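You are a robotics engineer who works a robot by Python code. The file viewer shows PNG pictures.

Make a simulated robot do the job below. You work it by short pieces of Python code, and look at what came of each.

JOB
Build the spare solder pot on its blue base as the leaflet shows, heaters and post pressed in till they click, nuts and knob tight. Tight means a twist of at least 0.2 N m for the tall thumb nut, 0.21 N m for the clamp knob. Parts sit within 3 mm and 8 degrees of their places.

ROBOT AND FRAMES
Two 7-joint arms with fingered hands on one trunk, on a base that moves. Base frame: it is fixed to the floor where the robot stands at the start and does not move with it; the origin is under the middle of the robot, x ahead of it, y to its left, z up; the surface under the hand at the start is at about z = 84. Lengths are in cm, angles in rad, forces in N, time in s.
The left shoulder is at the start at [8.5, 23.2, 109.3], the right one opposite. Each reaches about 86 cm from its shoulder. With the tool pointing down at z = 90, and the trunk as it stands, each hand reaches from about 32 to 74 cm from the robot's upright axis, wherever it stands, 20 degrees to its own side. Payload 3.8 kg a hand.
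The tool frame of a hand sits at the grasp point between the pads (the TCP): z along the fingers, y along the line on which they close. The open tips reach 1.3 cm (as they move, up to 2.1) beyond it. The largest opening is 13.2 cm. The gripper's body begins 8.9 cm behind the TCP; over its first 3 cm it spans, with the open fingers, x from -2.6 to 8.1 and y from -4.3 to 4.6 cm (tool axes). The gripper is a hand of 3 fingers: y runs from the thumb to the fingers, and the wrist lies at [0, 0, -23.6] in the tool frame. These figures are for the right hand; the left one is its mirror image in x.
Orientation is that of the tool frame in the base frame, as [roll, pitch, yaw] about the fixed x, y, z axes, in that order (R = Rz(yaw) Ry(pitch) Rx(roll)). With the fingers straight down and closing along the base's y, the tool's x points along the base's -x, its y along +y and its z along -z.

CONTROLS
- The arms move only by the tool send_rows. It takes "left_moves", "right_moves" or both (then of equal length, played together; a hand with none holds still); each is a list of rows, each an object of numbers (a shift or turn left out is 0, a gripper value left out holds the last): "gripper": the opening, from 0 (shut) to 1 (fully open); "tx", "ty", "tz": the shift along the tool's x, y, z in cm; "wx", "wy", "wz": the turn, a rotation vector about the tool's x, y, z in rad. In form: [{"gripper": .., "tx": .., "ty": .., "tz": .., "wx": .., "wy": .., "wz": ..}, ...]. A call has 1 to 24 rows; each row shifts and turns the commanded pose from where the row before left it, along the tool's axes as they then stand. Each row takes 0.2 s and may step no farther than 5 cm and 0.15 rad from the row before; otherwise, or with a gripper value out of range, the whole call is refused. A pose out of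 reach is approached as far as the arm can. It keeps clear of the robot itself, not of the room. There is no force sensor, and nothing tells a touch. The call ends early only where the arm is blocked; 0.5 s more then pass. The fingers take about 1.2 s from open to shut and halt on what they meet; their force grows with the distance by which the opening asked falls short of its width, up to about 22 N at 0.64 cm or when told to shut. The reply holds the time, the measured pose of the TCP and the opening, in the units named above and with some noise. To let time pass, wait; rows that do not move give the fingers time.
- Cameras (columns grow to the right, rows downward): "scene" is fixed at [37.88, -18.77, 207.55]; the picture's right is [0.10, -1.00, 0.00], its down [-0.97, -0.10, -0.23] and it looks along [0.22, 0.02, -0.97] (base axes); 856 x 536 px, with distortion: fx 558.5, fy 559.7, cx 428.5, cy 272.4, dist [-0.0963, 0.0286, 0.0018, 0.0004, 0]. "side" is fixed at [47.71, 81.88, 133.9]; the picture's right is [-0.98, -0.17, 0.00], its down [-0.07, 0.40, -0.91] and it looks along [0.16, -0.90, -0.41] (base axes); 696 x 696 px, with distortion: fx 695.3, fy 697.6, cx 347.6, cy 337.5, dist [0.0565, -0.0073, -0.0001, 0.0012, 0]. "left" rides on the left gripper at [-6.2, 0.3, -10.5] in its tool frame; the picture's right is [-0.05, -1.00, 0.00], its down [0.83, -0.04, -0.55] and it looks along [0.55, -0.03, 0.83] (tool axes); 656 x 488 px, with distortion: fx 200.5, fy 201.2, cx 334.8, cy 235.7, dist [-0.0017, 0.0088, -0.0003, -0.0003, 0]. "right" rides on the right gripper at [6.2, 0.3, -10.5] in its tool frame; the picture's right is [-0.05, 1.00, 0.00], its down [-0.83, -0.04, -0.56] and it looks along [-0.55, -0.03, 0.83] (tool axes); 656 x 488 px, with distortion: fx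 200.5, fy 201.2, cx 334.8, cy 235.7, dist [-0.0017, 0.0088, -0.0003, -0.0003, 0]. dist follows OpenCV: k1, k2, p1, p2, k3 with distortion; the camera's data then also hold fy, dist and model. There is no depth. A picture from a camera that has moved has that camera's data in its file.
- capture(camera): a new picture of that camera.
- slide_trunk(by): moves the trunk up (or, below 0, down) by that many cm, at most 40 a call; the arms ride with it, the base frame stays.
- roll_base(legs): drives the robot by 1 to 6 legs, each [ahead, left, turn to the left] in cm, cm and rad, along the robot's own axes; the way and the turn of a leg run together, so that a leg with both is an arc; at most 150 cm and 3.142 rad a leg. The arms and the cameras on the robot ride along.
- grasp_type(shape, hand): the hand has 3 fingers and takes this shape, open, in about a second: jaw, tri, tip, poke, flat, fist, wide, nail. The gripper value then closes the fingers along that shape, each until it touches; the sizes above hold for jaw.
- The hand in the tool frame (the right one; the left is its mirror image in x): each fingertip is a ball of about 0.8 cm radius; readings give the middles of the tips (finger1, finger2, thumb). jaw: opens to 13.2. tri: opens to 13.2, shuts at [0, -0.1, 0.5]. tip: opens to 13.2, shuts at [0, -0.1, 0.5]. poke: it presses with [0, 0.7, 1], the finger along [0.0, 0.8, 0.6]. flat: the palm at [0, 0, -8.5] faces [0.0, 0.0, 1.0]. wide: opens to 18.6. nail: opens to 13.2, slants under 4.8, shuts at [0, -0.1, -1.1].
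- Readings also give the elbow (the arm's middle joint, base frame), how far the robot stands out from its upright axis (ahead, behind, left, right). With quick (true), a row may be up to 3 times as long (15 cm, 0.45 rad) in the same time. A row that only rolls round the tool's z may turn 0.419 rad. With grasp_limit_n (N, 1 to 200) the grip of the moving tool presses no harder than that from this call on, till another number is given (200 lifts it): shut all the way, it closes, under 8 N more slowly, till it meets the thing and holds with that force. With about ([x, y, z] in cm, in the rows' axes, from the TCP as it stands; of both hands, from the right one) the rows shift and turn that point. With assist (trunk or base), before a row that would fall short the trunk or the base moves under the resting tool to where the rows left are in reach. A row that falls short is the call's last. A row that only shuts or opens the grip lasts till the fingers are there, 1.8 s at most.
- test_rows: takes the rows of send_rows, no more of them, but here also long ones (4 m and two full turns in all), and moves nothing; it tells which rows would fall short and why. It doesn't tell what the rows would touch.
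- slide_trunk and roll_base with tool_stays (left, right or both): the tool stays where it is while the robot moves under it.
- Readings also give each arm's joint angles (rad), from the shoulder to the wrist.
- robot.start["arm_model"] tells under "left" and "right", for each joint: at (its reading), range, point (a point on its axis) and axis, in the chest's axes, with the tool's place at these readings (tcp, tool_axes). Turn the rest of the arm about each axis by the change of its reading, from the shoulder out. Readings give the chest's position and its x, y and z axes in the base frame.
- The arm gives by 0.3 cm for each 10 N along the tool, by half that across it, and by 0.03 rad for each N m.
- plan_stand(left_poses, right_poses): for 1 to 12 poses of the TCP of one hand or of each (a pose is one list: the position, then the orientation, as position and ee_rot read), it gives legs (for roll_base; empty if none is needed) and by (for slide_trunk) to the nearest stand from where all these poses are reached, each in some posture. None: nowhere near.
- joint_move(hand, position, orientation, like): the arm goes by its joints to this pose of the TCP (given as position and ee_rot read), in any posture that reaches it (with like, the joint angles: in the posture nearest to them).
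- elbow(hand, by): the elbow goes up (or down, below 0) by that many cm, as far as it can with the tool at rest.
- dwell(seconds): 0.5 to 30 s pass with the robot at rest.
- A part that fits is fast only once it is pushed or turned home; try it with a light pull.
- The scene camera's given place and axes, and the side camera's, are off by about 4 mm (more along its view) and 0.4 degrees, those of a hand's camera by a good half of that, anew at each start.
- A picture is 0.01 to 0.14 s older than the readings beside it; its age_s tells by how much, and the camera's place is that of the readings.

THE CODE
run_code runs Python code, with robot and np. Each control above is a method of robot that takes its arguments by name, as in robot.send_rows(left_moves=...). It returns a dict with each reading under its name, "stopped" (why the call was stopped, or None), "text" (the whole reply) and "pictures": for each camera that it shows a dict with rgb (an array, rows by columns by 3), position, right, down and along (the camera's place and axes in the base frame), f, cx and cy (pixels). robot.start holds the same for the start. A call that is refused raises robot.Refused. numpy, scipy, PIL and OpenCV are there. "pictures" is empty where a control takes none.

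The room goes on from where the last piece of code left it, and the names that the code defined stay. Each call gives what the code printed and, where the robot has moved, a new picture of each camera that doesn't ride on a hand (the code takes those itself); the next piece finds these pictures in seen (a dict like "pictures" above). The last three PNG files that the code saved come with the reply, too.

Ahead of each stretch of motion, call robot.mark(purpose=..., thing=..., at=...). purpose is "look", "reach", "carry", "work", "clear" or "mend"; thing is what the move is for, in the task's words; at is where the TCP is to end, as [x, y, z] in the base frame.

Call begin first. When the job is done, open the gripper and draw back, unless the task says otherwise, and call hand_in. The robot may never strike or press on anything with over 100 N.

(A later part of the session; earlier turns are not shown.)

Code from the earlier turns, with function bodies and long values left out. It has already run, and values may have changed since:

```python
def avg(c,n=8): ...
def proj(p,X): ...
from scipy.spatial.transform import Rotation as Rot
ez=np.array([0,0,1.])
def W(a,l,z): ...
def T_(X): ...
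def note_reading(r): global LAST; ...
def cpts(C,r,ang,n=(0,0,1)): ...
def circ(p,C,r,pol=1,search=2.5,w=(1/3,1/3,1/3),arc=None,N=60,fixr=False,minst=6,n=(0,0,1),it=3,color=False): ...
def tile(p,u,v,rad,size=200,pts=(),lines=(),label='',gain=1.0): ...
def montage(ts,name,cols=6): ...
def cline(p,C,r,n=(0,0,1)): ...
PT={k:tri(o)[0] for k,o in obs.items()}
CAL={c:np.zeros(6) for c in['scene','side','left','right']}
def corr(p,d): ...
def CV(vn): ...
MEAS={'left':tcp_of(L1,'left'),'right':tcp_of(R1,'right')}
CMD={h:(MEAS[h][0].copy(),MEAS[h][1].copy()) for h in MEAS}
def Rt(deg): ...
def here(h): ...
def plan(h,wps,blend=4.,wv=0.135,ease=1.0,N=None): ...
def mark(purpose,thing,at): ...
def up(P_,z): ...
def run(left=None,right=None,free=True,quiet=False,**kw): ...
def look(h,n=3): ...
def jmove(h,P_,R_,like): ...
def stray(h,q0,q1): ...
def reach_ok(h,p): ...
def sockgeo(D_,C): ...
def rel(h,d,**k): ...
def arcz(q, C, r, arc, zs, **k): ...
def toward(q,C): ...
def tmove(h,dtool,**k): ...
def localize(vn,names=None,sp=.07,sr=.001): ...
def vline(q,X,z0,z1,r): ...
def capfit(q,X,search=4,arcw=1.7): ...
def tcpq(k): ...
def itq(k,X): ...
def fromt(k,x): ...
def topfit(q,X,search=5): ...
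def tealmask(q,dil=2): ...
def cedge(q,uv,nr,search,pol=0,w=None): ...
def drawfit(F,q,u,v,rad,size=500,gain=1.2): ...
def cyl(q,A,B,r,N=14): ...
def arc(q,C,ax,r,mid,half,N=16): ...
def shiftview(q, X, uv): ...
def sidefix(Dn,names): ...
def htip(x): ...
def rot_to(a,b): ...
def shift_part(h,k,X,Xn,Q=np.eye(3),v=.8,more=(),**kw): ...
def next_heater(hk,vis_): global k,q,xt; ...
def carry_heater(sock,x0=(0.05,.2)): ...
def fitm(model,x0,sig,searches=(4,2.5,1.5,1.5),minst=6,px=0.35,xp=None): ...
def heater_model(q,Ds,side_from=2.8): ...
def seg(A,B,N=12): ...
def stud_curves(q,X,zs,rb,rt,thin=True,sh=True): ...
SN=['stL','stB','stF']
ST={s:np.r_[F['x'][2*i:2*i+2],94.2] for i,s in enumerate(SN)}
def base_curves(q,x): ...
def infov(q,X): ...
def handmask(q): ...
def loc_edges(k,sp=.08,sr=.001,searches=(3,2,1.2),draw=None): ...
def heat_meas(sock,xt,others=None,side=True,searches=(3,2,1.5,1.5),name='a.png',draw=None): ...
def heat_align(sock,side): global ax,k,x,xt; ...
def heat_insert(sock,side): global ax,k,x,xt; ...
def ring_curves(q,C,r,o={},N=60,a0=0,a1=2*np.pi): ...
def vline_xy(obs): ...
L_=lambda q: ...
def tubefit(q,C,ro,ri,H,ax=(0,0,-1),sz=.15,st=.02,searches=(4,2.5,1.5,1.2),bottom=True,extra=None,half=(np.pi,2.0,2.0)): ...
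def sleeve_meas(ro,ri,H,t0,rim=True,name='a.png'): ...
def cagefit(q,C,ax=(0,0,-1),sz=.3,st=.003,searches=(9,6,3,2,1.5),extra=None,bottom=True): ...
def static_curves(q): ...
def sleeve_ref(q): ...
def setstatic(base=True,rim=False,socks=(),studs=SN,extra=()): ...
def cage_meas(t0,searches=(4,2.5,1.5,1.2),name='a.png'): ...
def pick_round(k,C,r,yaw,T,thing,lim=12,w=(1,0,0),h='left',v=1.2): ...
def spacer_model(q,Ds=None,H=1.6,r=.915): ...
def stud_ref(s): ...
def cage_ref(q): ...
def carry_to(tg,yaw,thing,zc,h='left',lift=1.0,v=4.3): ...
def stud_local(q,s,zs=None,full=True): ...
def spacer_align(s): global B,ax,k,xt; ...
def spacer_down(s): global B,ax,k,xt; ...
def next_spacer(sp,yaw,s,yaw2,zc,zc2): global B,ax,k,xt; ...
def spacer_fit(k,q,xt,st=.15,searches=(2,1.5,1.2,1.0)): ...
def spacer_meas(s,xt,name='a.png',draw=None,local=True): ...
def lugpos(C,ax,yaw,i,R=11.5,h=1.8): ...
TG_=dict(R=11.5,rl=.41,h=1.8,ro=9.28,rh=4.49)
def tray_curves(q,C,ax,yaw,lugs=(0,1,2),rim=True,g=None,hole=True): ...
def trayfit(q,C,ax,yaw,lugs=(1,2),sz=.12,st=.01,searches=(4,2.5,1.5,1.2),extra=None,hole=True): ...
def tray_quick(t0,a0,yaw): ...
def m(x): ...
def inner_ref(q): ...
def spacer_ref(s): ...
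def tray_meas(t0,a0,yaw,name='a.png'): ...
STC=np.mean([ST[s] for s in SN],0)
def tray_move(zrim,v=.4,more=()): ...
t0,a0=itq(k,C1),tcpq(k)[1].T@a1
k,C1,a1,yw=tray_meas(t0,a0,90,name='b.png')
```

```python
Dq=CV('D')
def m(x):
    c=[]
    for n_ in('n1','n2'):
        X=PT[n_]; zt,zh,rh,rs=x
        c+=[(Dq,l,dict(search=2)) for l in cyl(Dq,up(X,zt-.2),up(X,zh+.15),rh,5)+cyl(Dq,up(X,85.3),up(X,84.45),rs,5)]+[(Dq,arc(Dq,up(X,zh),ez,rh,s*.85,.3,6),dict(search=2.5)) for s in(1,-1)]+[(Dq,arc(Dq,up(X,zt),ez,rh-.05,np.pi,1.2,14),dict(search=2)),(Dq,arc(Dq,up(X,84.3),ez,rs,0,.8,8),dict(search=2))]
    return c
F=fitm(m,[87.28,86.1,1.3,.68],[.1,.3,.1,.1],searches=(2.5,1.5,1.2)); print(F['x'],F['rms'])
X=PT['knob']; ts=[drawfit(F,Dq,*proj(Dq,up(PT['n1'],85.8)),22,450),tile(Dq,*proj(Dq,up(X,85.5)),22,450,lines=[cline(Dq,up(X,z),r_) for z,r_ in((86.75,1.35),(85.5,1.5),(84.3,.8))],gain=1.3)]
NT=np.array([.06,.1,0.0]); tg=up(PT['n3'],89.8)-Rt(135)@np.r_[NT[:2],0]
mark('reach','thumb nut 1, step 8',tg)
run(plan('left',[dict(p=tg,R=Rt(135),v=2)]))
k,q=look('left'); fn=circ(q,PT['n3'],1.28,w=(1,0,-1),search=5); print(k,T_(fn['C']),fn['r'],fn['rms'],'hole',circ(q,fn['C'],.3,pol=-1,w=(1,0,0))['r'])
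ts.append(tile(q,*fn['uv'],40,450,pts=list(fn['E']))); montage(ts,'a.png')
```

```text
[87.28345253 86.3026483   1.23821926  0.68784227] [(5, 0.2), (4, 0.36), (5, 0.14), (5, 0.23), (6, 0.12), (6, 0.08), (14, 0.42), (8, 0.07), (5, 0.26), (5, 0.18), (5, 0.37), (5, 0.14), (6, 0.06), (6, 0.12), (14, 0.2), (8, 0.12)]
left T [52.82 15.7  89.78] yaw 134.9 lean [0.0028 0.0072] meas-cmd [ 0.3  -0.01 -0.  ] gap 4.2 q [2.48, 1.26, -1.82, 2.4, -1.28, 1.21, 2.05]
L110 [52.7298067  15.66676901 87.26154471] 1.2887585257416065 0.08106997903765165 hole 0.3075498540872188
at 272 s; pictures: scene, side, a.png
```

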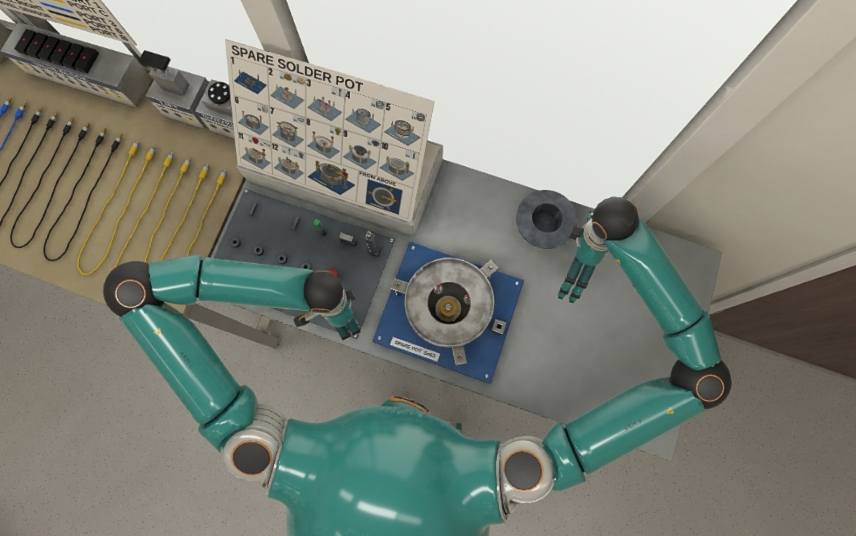

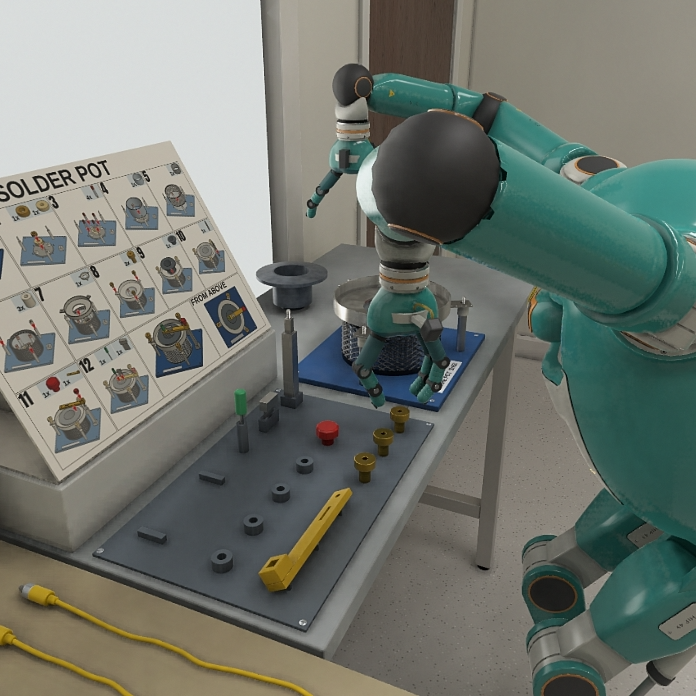

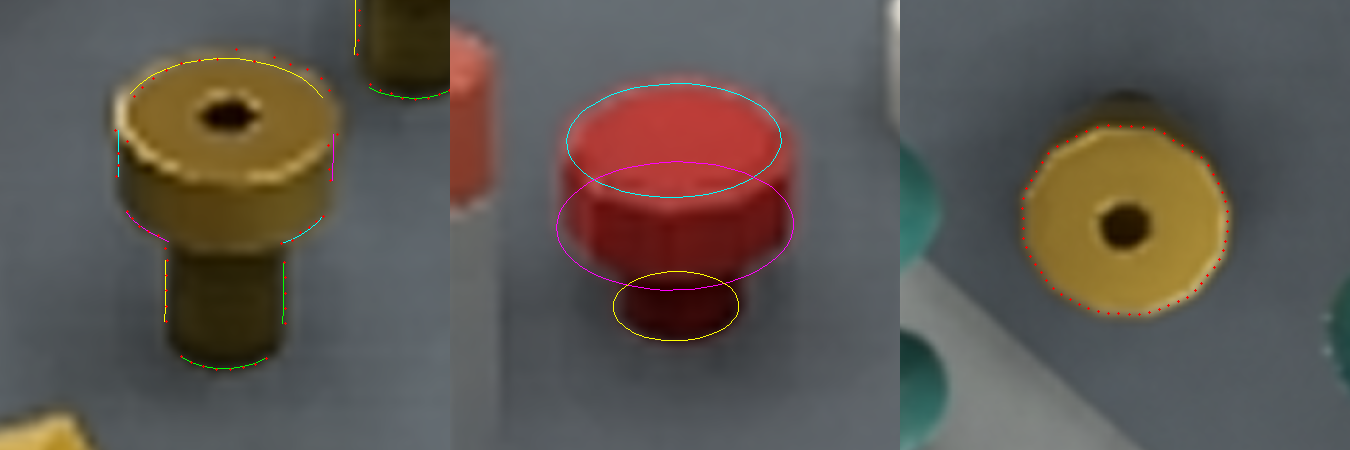

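```python
kr,qr=look('right',6); setstatic(True,False,[],['stB','stF'],[]); qr=loc_edges(kr,sp=.06); Sv=corr(avg('scene',6),CAL['scene'])
def m(x):
    C=x[:3]; c=[(qr,arc(qr,C,ez,TG_['ri'],np.pi,1.2,40),dict(search=1.5)),(qr,arc(qr,C-[0,0,TG_['h']],ez,TG_['rh'],np.pi,1.3,30),dict(search=2)),(qr,arc(qr,C-[0,0,2.05],ez,TG_['ro'],0,.7,20),dict(search=2))]
    return c+[(Sv,cpts(C-[0,0,TG_['h']],TG_['rh'],np.linspace(0,6.28,40))),(Sv,cpts(C,TG_['ro'],np.linspace(0,6.28,70)),dict(search=1.5,wt=.5))]
F=fitm(m,W(61.7,-5.13,95.05),[.08,.08,.08],searches=(2,1.5)); TRC=F['x']; print('tray',np.round(T_(TRC),2),F['rms'])
def tray_ref(q):
    inside=np.linalg.norm((q['position']-TRC)[:2])<9.2
    return [(q,arc(q,TRC,ez,TG_['ri'],np.pi,1.4,50),dict(search=1.8)),(q,arc(q,TRC-[0,0,TG_['h']],ez,TG_['rh'],0,np.pi,50),dict(search=2.5))]
GOLD=(1,0,-1)
def nut_model(q,Ds=None,dims=(1.28,1.0,.69,3.0,.31),w=GOLD):
    rh,th,rs,H,ho=dims
    def m(x):
        Tp=x[:3]; ax=np.r_[x[3:5],-1]; ax/=np.linalg.norm(ax)
        c=[(q,arc(q,Tp,ax,rh,0,3.1,70),dict(w=(1,0,0),minst=6,search=3))]
        if ho: c+=[(q,arc(q,Tp,ax,ho,0,3.1,24),dict(w=(1,0,0),minst=8,search=2.5,wt=1.5))]
        c+=[(q,arc(q,Tp+th*ax,ax,rh-.02,0,1.0,20),dict(search=2,minst=5,wt=.7)),(q,arc(q,Tp+H*ax,ax,rs,0,.7,10),dict(search=2,minst=6))]
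        for D_ in (Ds or []): c+=[(D_,l,dict(search=2,w=w,minst=3,wt=1.5)) for l in cyl(D_,Tp+(th+.8)*ax,Tp+(H-.1)*ax,rs,6)]+[(D_,arc(D_,Tp+H*ax,ax,rs,0,.7,6),dict(search=2,w=w,minst=3))]
        return c
    return m
def thread_ref(s): return lambda q:[(q,l,dict(search=2,wt=2)) for l in cyl(q,up(ST[s],91.4),up(ST[s],92.5),.915,5)+cyl(q,up(ST[s],93.45),up(ST[s],94.1),.29,5)]
def nut_meas(s,xt,side=True,name='a.png',draw=None,st=.04,searches=(3,2,1.5,1.2)):
    k,q=look('left',5); q=loc_edges(k,draw=draw); q['_tm']=tealmask(q,1)
    Dn=corr(avg('side',6),CAL['side'])
    ax=tcpq(k)[1]@xt[1]; F=fitm(nut_model(q,[Dn] if side else None),np.r_[fromt(k,xt[0]),ax[:2]/-ax[2]],[.3,.3,.1,st,st],searches=searches)
    x=F['x']; ax=np.r_[x[3:5],-1]; ax/=np.linalg.norm(ax); B=x[:3]+3*ax
    print(k,'top',np.round(T_(x[:3]),2),'bottom-stud',np.round(T_(B-ST[s]),3),'tilt',np.round(T_(ax)[:2],3),'in tool',np.round(itq(k,x[:3]),2),'tcp-cmd',np.round(T_(tcpq(k)[0]-CMD['left'][0]),2),F['rms'])
    ex=thread_ref(s)(q)+thread_ref(s)(Dn)+([] if side else [(Dn,l) for l in cyl(Dn,x[:3]+ax,B,.69)]); F['cur']+=ex; F['dat']+=[(np.zeros((0,2)),0,np.zeros(0,bool))]*len(ex)
    montage([drawfit(F,q,*proj(q,x[:3]-[0,0,1.8]),50,450),drawfit(F,Dn,*proj(Dn,B),22,450,gain=1.4)],name)
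    return k,B,ax,(itq(k,x[:3]),tcpq(k)[1].T@ax)
t=pick_round(k,fn['C'],1.285,135,NT,'thumb nut 1',lim=14,w=GOLD)
if t is not None:
    xt=(np.array([t[0],.12,t[2]]),np.array([0,-.02,1.]))
    carry_to(up(ST['stL'],98.3)-Rt(180)@np.r_[xt[0][:2],0],180,'thumb nut 1 onto the left stud',99.5); print(LAST['left_fingertips'])
    setstatic(True,False,[],['stL'],[tray_ref,thread_ref('stL')])
    k,B,ax,xt=nut_meas('stL',xt,draw='b.png')
```

```text
loc R111 [ 0.07 -0.04  0.  ] [ 0.0005  0.0005 -0.0001] sd [0.032 0.046 0.056] n 26 med 0.24
tray [61.83 -5.14 95.03] [(4, 0.14), (8, 0.83), (11, 0.16), (40, 0.15), (70, 0.24)]
left T [52.62 15.69 87.34] yaw 135.1 lean [0.003  0.0027] meas-cmd [ 0.16 -0.1   0.08] gap 4.2 q [2.42, 1.25, -1.84, 2.41, -1.36, 1.17, 2.09]
L112 [0.09 0.1  0.08] 1.293
left gap 1.89 tips [[-1.2, 1.58, 0.55], [1.24, 1.8, 0.5], [-0.08, -1.8, 0.35]]
left T [61.64  6.39 98.46] yaw -179.8 lean [-0.0029  0.0001] meas-cmd [ 0.32 -0.11  0.16] gap 1.74 q [2.63, 0.92, -1.74, 1.91, -0.99, 1.33, 2.71]
[[-1.2, 1.49, 0.51], [1.24, 1.8, 0.5], [-0.01, -1.72, 0.4]]
loc L113 [-0.06 -0.1   0.1 ] [0.0004 0.0006 0.0009] sd [0.015 0.017 0.013] n 99 med 0.18
L113 top [61.75  6.2  98.36] bottom-stud [ 0.066 -0.146  1.161] tilt [0.005 0.01 ] in tool [ 0.14  0.14 -0.04] tcp-cmd [ 0.29 -0.17  0.02] [(52, 0.23), (24, 0.12), (11, 0.24), (9, 0.13), (5, 0.27), (6, 0.14), (6, 0.23)]
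at 277 s; pictures: scene, side, b.png, a.png
```

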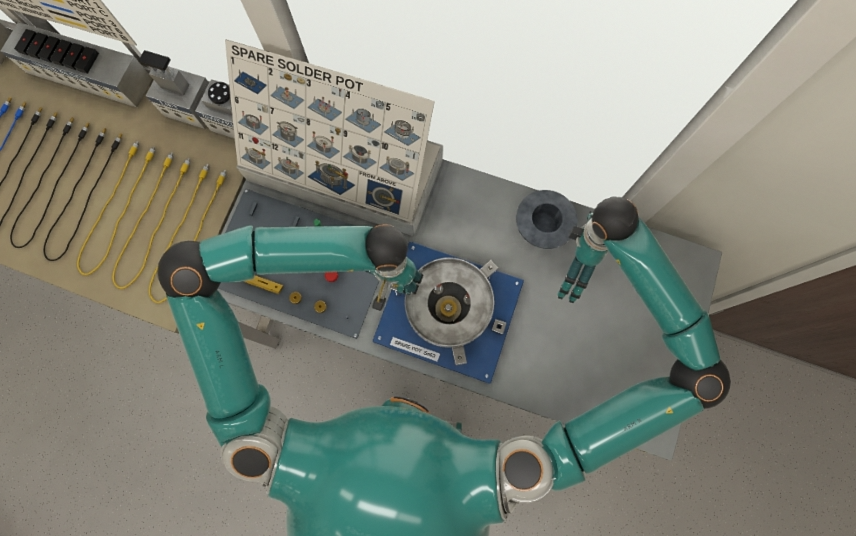

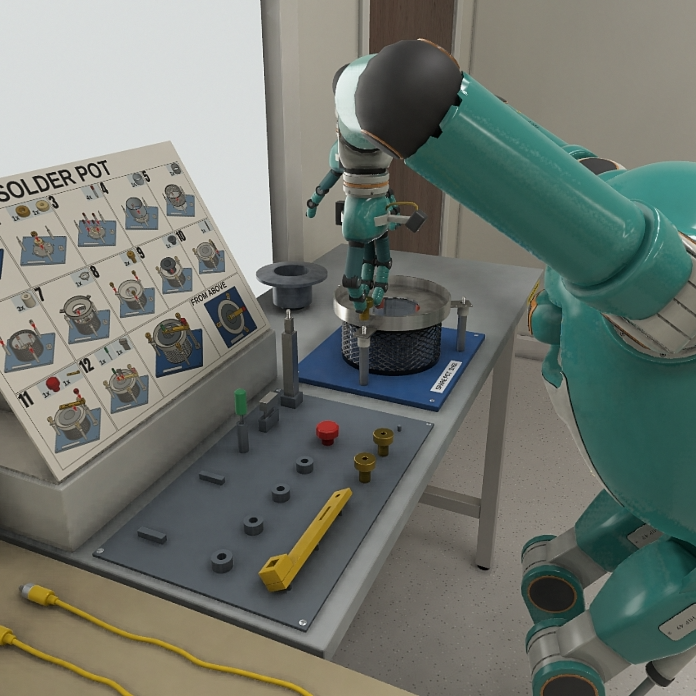

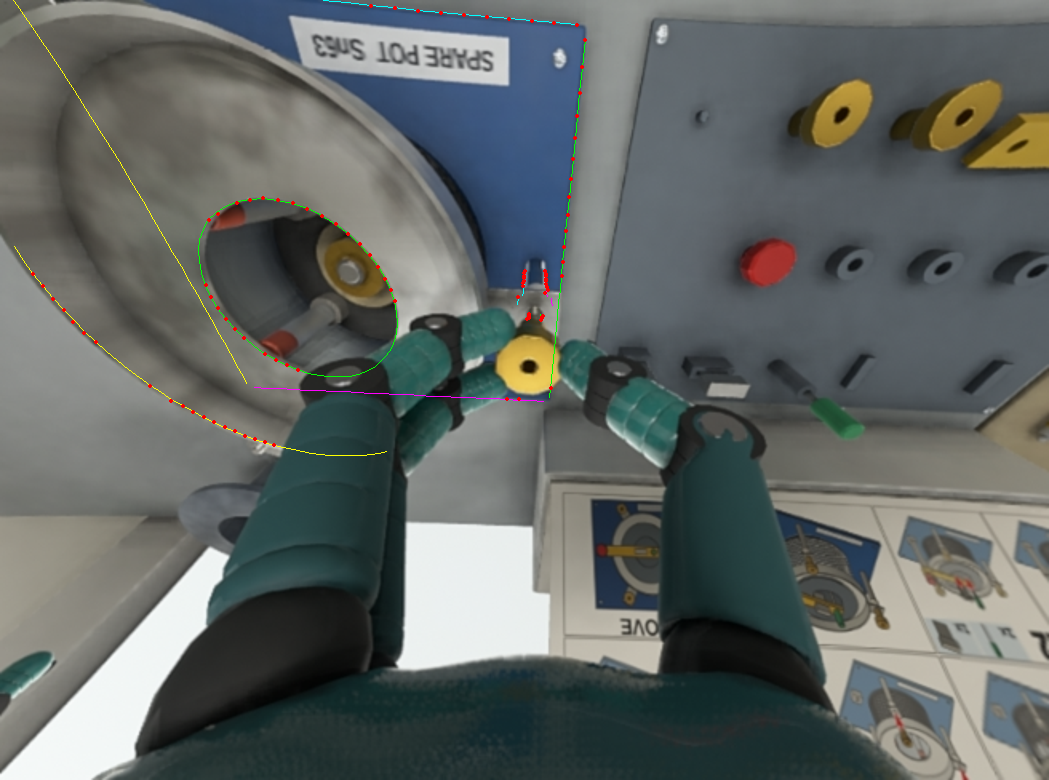

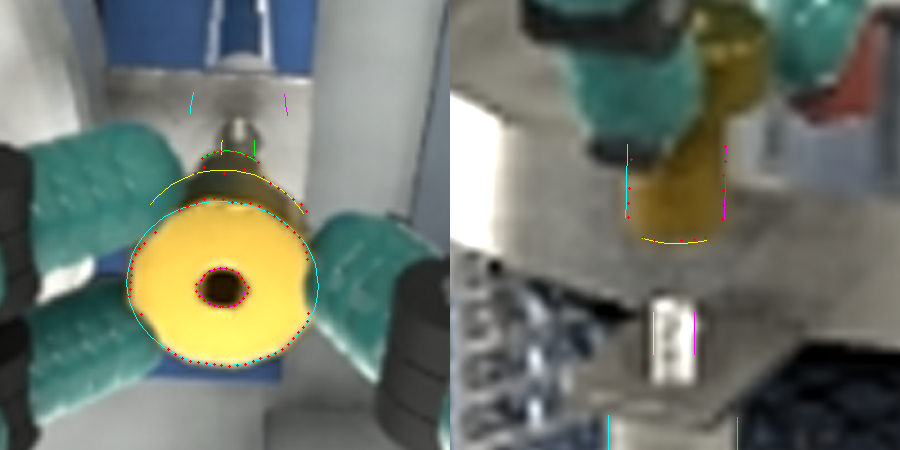

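```python
mark('carry','thumb nut 1 onto the left stud',up(ST['stL'],97.3))
run(shift_part('left',k,B,ST['stL']+[0,0,.35],rot_to(ax,-ez)),free=False,quiet=True)
k,B,ax,xt=nut_meas('stL',xt,st=.02)
print([l for l in LAST['text'].split('\n') if 'allow' in l])
```

```text
loc L114 [-0.01 -0.06  0.1 ] [-0.0012  0.0004  0.0017] sd [0.016 0.017 0.013] n 88 med 0.2
L114 top [61.68  6.47 97.56] bottom-stud [-0.007  0.106  0.36 ] tilt [0.004 0.002] in tool [ 0.12  0.15 -0.06] tcp-cmd [ 0.29 -0.07  0.  ] [(50, 0.24), (24, 0.14), (11, 0.35), (10, 0.17), (4, 0.09), (6, 0.09), (6, 0.45)]
["left joints allow a turn about the tool's z of: [5.934, -0.524]"]
at 278 s; pictures: scene, side, a.png
```

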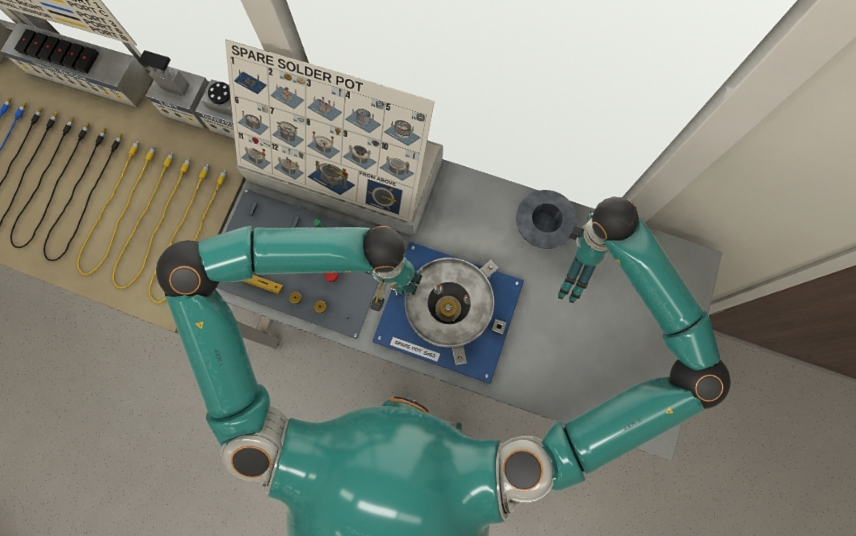

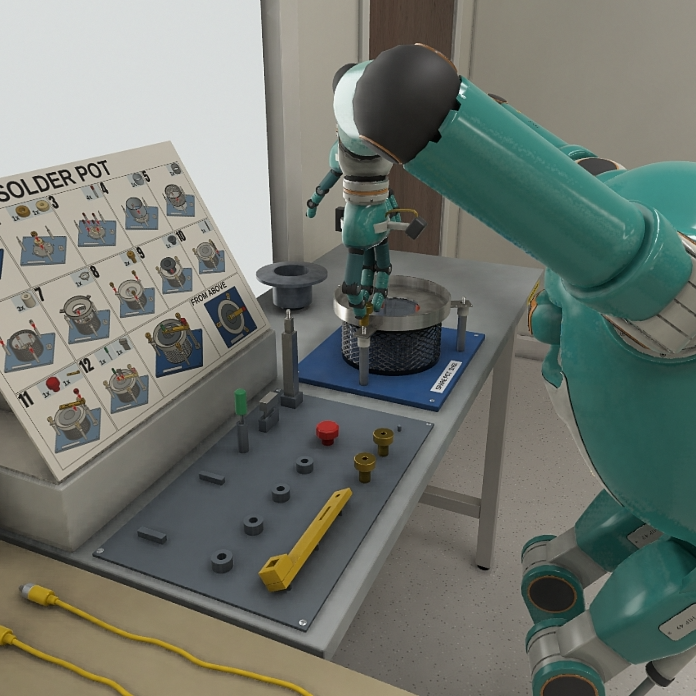

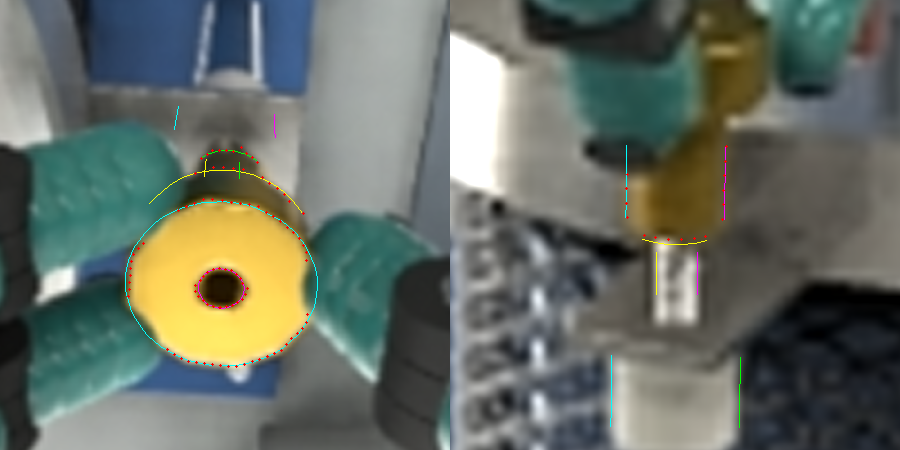

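```python
def nut_touch(s,side=True,depth=.55,gain=.6):
    global k,B,ax,xt
    e=(ST[s]-B)*[gain,gain,0]
    run(plan('left',[dict(d=e+[0,0,-.12],v=.15,b=.05),dict(d=(0,0,94.2+.36-depth-B[2]+.12),v=.2)],ease=.5),free=False,quiet=True)
    k,B,ax,xt=nut_meas(s,xt,side=side,st=.02)
nut_touch('stL')
```

```text
loc L115 [ 0.02 -0.04  0.03] [-0.0009 -0.0002  0.0006] sd [0.016 0.017 0.012] n 89 med 0.19
L115 top [61.72  6.36 97.04] bottom-stud [ 0.015 -0.009 -0.155] tilt [-0.003  0.003] in tool [ 0.12  0.14 -0.07] tcp-cmd [ 0.33 -0.12  0.03] [(50, 0.24), (24, 0.1), (13, 0.32), (10, 0.15), (5, 0.22), (6, 0.11), (6, 0.45)]
at 279 s; pictures: scene, side, a.png
```

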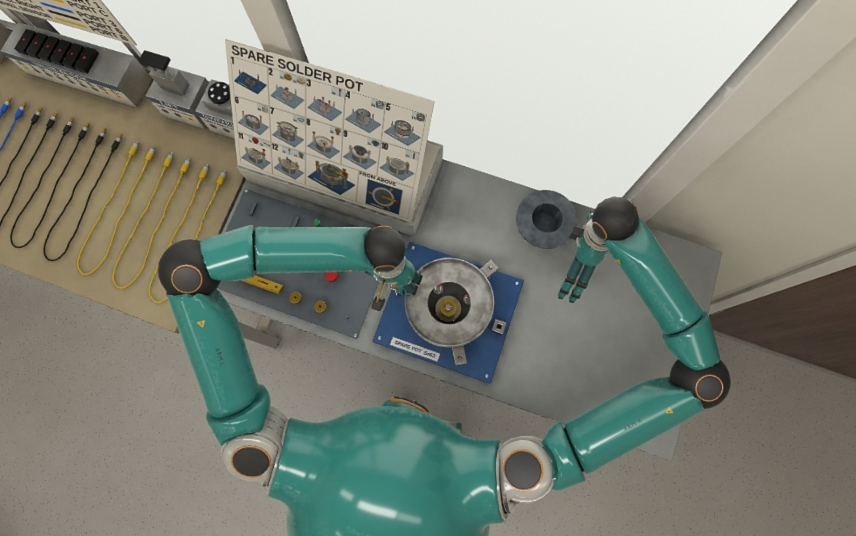

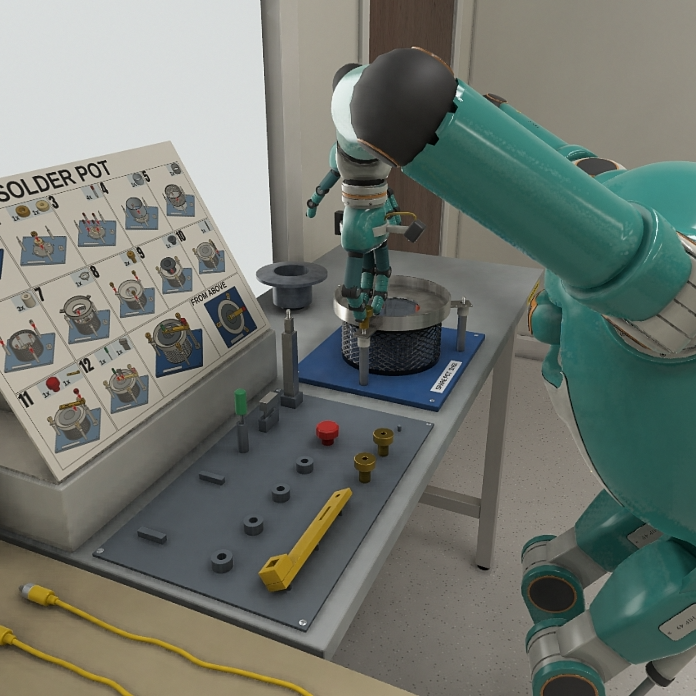

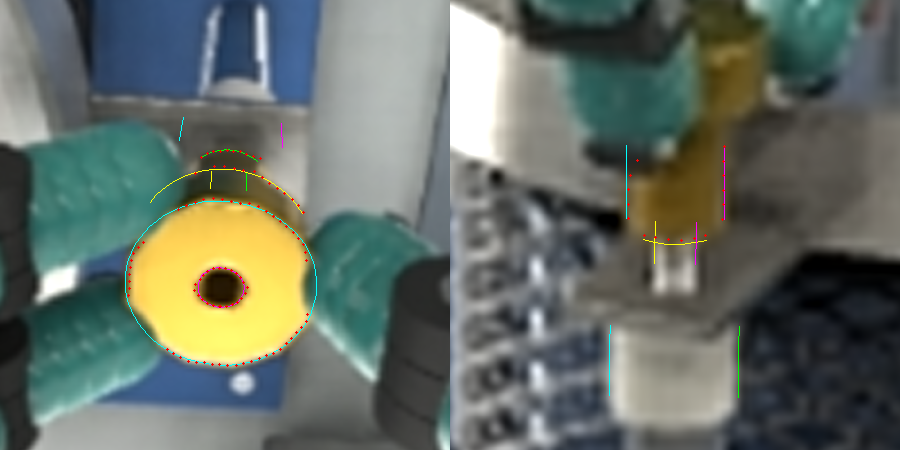

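```python
mark('work','thumb nut 1: screw on',up(ST['stL'],96.3))
run(rel('left',(0,0,-.3),v=.15),free=False,quiet=True)
k,B,ax,xt=nut_meas('stL',xt,st=.02)
```

```text
loc L116 [-0.09 -0.01  0.07] [-0.0008 -0.0007 -0.0004] sd [0.016 0.016 0.012] n 82 med 0.16
L116 top [61.72  6.35 96.76] bottom-stud [-0.014 -0.01  -0.444] tilt [-0.011  0.006] in tool [ 0.12  0.15 -0.07] tcp-cmd [ 0.33 -0.13  0.04] [(47, 0.22), (24, 0.13), (12, 0.26), (7, 0.07), (4, 0.17), (6, 0.1), (6, 0.13)]
at 280 s; pictures: scene, side, a.png
```

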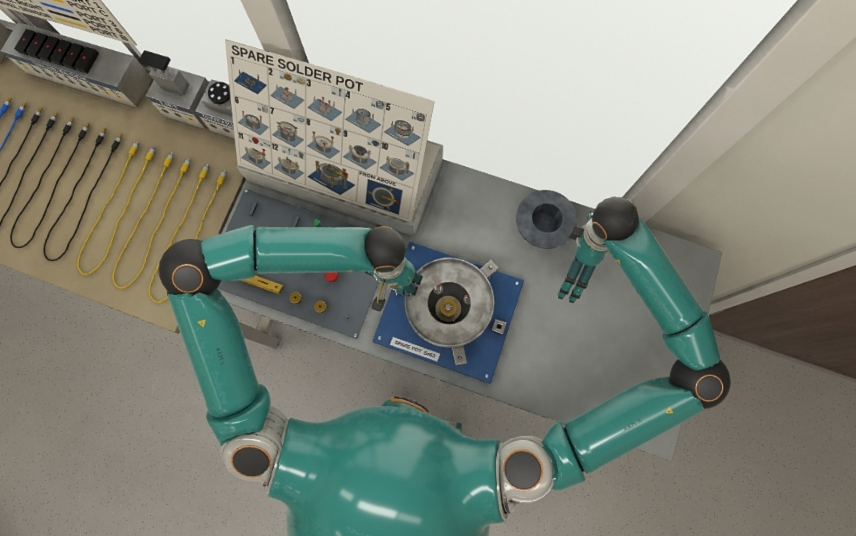

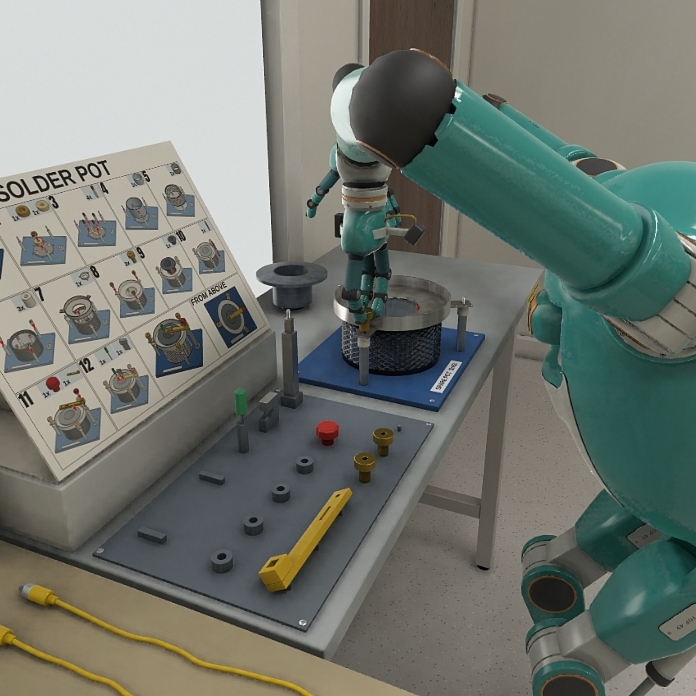

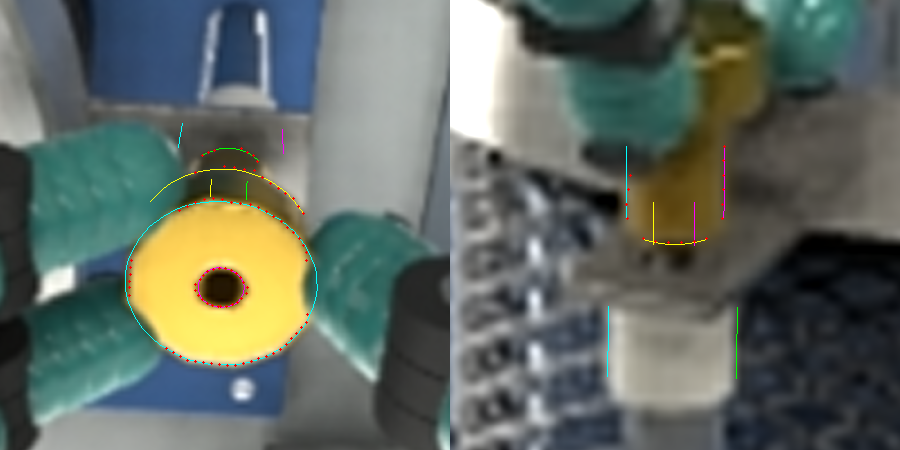

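```python
import inspect
k,B,ax,xt=nut_meas('stL',xt,side=True,st=.02,name='a.png')
import PIL.Image as Im
p=robot.capture(camera='side')['pictures']['side']; Im.fromarray(p['rgb']).save('b.png')
p=robot.capture(camera='left')['pictures']['left']; Im.fromarray(p['rgb']).resize((1312,976),Im.LANCZOS).save('c.png')
print(LAST['text'])
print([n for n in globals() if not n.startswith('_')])
```

```text
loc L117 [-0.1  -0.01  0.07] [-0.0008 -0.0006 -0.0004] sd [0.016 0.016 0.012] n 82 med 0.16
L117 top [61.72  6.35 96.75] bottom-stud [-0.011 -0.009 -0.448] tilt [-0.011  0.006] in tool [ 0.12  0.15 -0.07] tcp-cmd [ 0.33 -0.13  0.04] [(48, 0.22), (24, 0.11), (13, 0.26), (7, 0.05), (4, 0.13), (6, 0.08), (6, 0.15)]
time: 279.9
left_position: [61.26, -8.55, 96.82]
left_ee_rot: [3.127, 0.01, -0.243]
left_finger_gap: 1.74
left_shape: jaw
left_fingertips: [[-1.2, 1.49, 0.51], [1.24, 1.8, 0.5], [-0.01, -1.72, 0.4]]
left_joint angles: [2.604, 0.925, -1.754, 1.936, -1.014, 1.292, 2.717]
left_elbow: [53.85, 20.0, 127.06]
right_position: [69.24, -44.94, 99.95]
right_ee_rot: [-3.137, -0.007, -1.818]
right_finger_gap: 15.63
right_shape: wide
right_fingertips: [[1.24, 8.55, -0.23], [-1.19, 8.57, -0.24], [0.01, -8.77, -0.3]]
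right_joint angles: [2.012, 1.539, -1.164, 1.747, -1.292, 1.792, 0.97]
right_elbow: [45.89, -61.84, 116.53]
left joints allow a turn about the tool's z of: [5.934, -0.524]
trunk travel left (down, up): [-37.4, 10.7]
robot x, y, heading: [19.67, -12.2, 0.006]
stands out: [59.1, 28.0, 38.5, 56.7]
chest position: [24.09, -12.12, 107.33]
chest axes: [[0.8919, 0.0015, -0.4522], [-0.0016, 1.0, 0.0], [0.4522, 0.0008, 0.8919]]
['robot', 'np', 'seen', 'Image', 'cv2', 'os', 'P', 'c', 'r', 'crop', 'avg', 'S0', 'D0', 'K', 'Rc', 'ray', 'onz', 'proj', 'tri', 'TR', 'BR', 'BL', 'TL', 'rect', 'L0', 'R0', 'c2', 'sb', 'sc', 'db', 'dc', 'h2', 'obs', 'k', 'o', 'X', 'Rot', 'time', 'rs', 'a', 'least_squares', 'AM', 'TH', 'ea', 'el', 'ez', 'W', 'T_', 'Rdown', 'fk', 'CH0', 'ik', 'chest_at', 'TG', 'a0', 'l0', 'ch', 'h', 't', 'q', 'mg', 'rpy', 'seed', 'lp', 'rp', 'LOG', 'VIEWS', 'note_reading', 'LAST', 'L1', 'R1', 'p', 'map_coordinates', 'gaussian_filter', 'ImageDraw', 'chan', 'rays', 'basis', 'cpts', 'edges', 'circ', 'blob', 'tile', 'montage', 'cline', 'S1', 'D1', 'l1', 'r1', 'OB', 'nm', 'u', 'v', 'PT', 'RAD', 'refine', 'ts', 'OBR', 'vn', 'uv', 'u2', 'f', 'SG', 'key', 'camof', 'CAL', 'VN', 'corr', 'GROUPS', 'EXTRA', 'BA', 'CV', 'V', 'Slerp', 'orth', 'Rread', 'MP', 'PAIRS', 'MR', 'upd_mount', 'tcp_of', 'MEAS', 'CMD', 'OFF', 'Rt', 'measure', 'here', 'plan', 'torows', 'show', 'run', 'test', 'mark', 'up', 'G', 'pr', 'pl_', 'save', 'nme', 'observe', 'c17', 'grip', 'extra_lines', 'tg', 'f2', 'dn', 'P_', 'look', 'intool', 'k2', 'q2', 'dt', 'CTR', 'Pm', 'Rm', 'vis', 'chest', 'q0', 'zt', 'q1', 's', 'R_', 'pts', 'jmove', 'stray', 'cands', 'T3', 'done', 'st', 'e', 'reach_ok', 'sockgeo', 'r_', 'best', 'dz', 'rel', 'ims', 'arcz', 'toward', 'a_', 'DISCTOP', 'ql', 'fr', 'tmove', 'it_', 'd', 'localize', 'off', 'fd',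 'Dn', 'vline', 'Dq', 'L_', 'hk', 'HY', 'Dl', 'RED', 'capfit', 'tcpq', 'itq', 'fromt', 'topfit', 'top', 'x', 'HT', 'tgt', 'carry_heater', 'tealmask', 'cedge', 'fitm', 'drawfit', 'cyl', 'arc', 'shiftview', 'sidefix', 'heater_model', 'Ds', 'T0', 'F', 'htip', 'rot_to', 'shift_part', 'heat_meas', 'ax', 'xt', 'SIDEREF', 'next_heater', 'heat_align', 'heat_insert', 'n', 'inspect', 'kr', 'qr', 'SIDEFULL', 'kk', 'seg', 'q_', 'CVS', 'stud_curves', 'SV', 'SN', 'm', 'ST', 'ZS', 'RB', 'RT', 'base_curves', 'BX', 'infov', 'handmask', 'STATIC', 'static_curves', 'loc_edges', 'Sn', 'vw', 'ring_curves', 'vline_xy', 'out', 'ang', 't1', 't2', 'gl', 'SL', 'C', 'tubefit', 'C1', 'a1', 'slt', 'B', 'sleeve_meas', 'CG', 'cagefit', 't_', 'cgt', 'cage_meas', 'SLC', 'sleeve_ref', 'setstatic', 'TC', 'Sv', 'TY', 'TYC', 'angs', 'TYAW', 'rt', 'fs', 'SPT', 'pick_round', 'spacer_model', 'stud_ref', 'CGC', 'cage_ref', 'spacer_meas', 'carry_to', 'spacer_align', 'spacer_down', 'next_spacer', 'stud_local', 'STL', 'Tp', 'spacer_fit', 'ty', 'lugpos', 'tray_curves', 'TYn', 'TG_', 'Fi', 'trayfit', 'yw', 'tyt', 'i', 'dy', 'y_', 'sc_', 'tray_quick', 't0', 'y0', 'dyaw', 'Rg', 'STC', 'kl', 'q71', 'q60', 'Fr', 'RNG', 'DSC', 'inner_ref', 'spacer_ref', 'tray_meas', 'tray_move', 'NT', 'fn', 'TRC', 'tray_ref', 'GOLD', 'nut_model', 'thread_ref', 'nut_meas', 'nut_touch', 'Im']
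at 280 s; pictures: a.png, b.png, c.png
```

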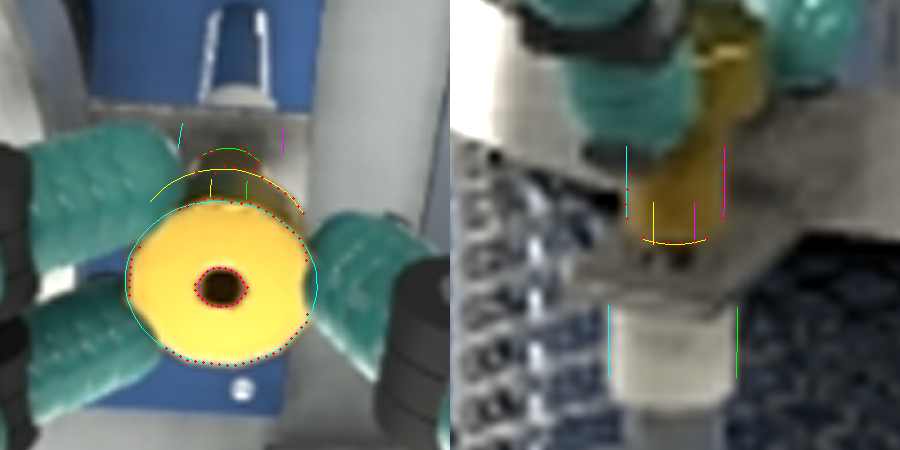

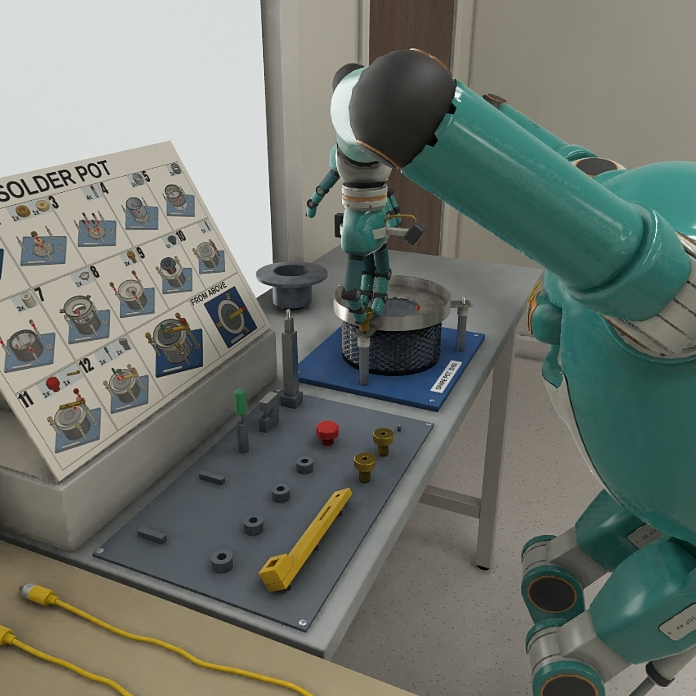

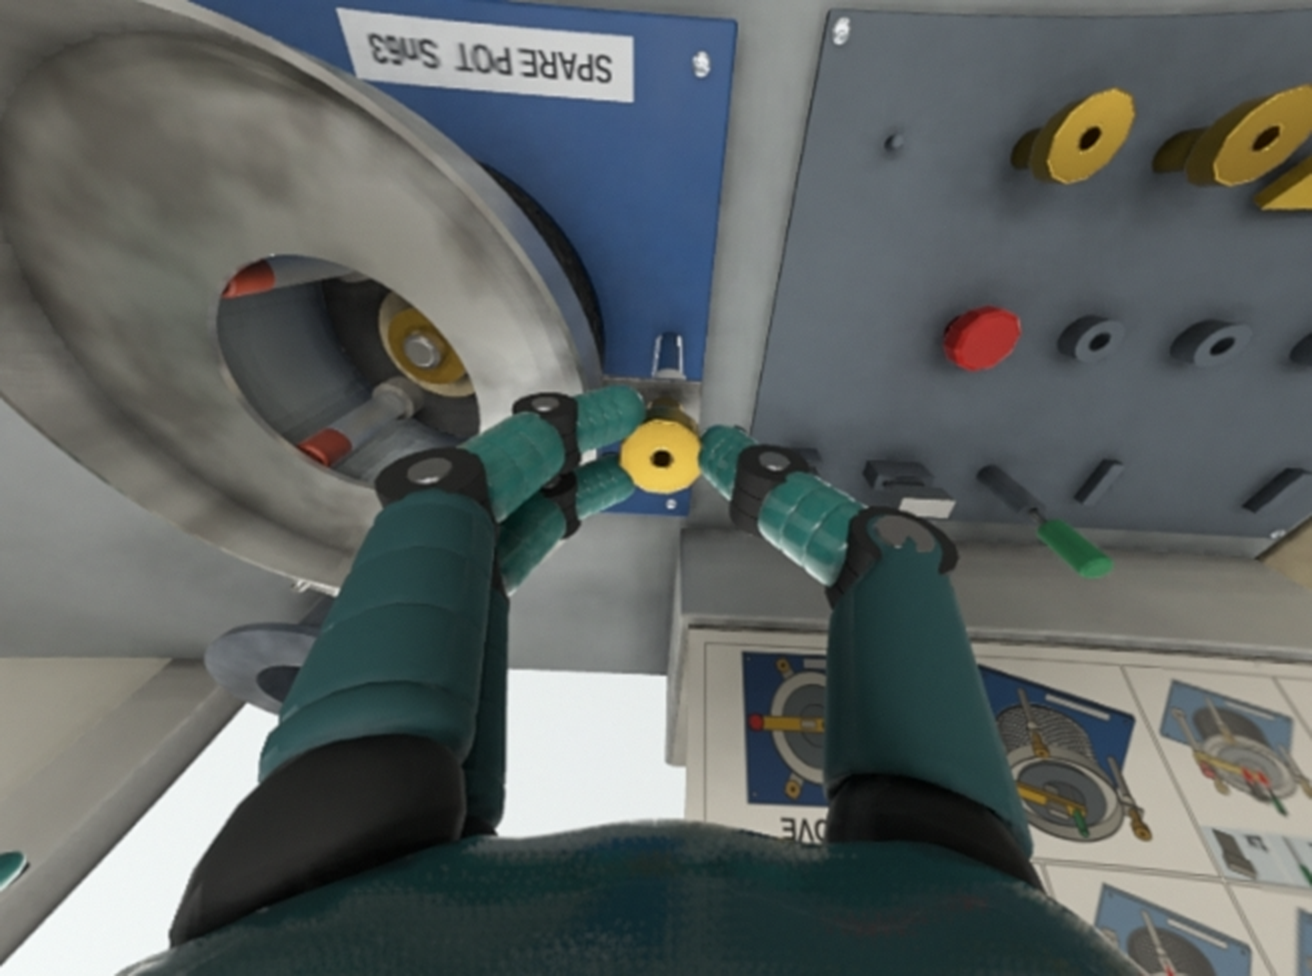

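```python
run(rel('left',(0,0,-.22),v=.15),free=False)
k,B,ax,xt=nut_meas('stL',xt,side=True,st=.02,name='a.png')
print(LAST['left_position'],np.round(CMD['left'][0],2))
```

```text
left T [61.59  6.51 96.73] yaw -179.9 lean [-0.0082 -0.0114] meas-cmd [ 0.32 -0.11  0.3 ] gap 1.74 q [2.6, 0.92, -1.76, 1.94, -1.02, 1.29, 2.72]
loc L118 [ 0.03 -0.   -0.11] [-0.0003 -0.0013 -0.0014] sd [0.021 0.019 0.013] n 75 med 0.3
L118 top [61.68  6.4  96.85] bottom-stud [-0.032  0.011 -0.346] tilt [-0.004 -0.004] in tool [ 0.14  0.13 -0.04] tcp-cmd [ 0.27 -0.1   0.39] [(49, 0.25), (24, 0.17), (12, 0.34), (8, 0.04), (3, 0.14), (6, 0.08), (5, 1.37)]
[61.18, -8.54, 96.71] [61.06 -8.32 96.42]
at 281 s; pictures: scene, side, a.png
```

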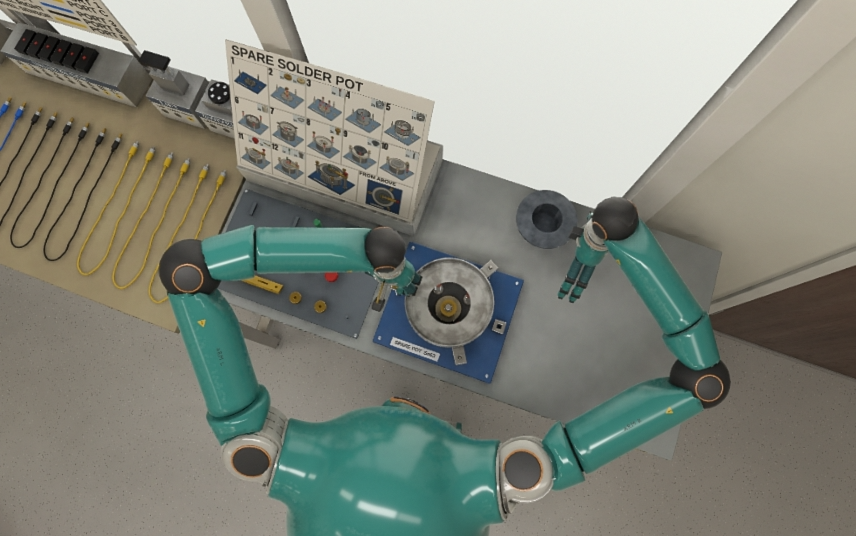

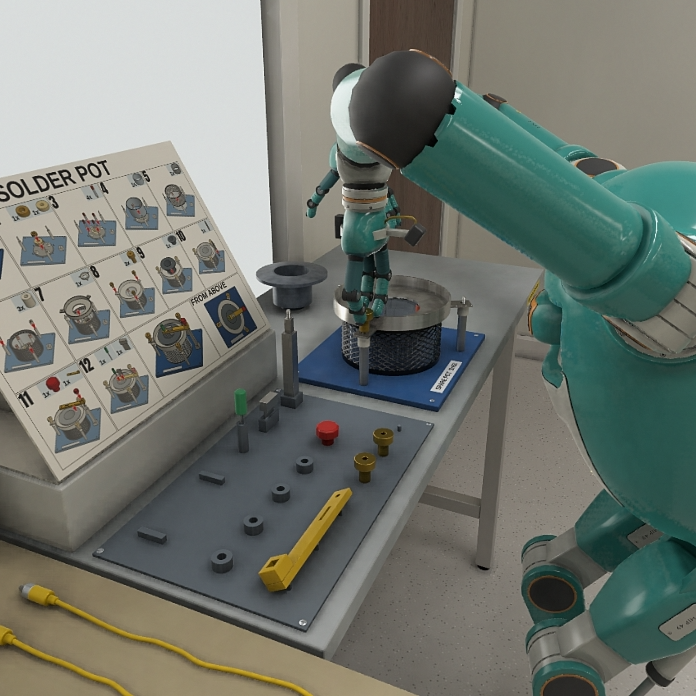

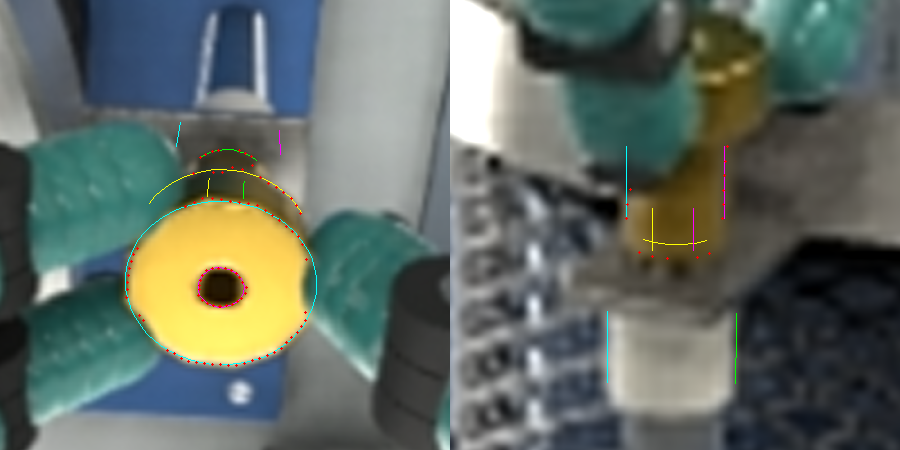

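```python
for rows,kw in [([{'wz':.41}]*14,dict(about=[.13,.14,0])),([{'wz':.41,'tz':.01}]*14,dict(about=[.13,.14,0])),([{'wz':.41,'tz':.01}]*14,dict(about=[.13,.14,0],quick=True))]:
    try: print(robot.test_rows(left_moves=rows,**kw)['text'][:300])
    except Exception as e: print('ERR',e)
print(np.round(T_(CMD['left'][1][:,2]),4),np.round(T_(MEAS['left'][1][:,2]),4),np.round(T_(tcpq(k)[1][:,2]),4),xt)
```

```text
every row is in reach
left fingertips at the last pose, as now bent (base frame): [[60.4, -10.4, 96.2], [62.8, -9.8, 96.2], [60.6, -7.0, 96.3]]
every row is in reach
left fingertips at the last pose, as now bent (base frame): [[60.4, -10.4, 96.1], [62.8, -9.8, 96.0], [60.6, -7.0, 96.1]]
every row is in reach
left fingertips at the last pose, as now bent (base frame): [[60.4, -10.4, 96.1], [62.8, -9.8, 96.0], [60.6, -7.0, 96.1]]
[-0.0062 -0.0155 -0.9999] [-0.0082 -0.0114 -0.9999] [-0.0078 -0.0133 -0.9999] (array([ 0.14295456,  0.12563371, -0.03798582]), array([ 0.00356729, -0.00961545,  0.99994741]))
at 281 s; pictures: scene, side
```

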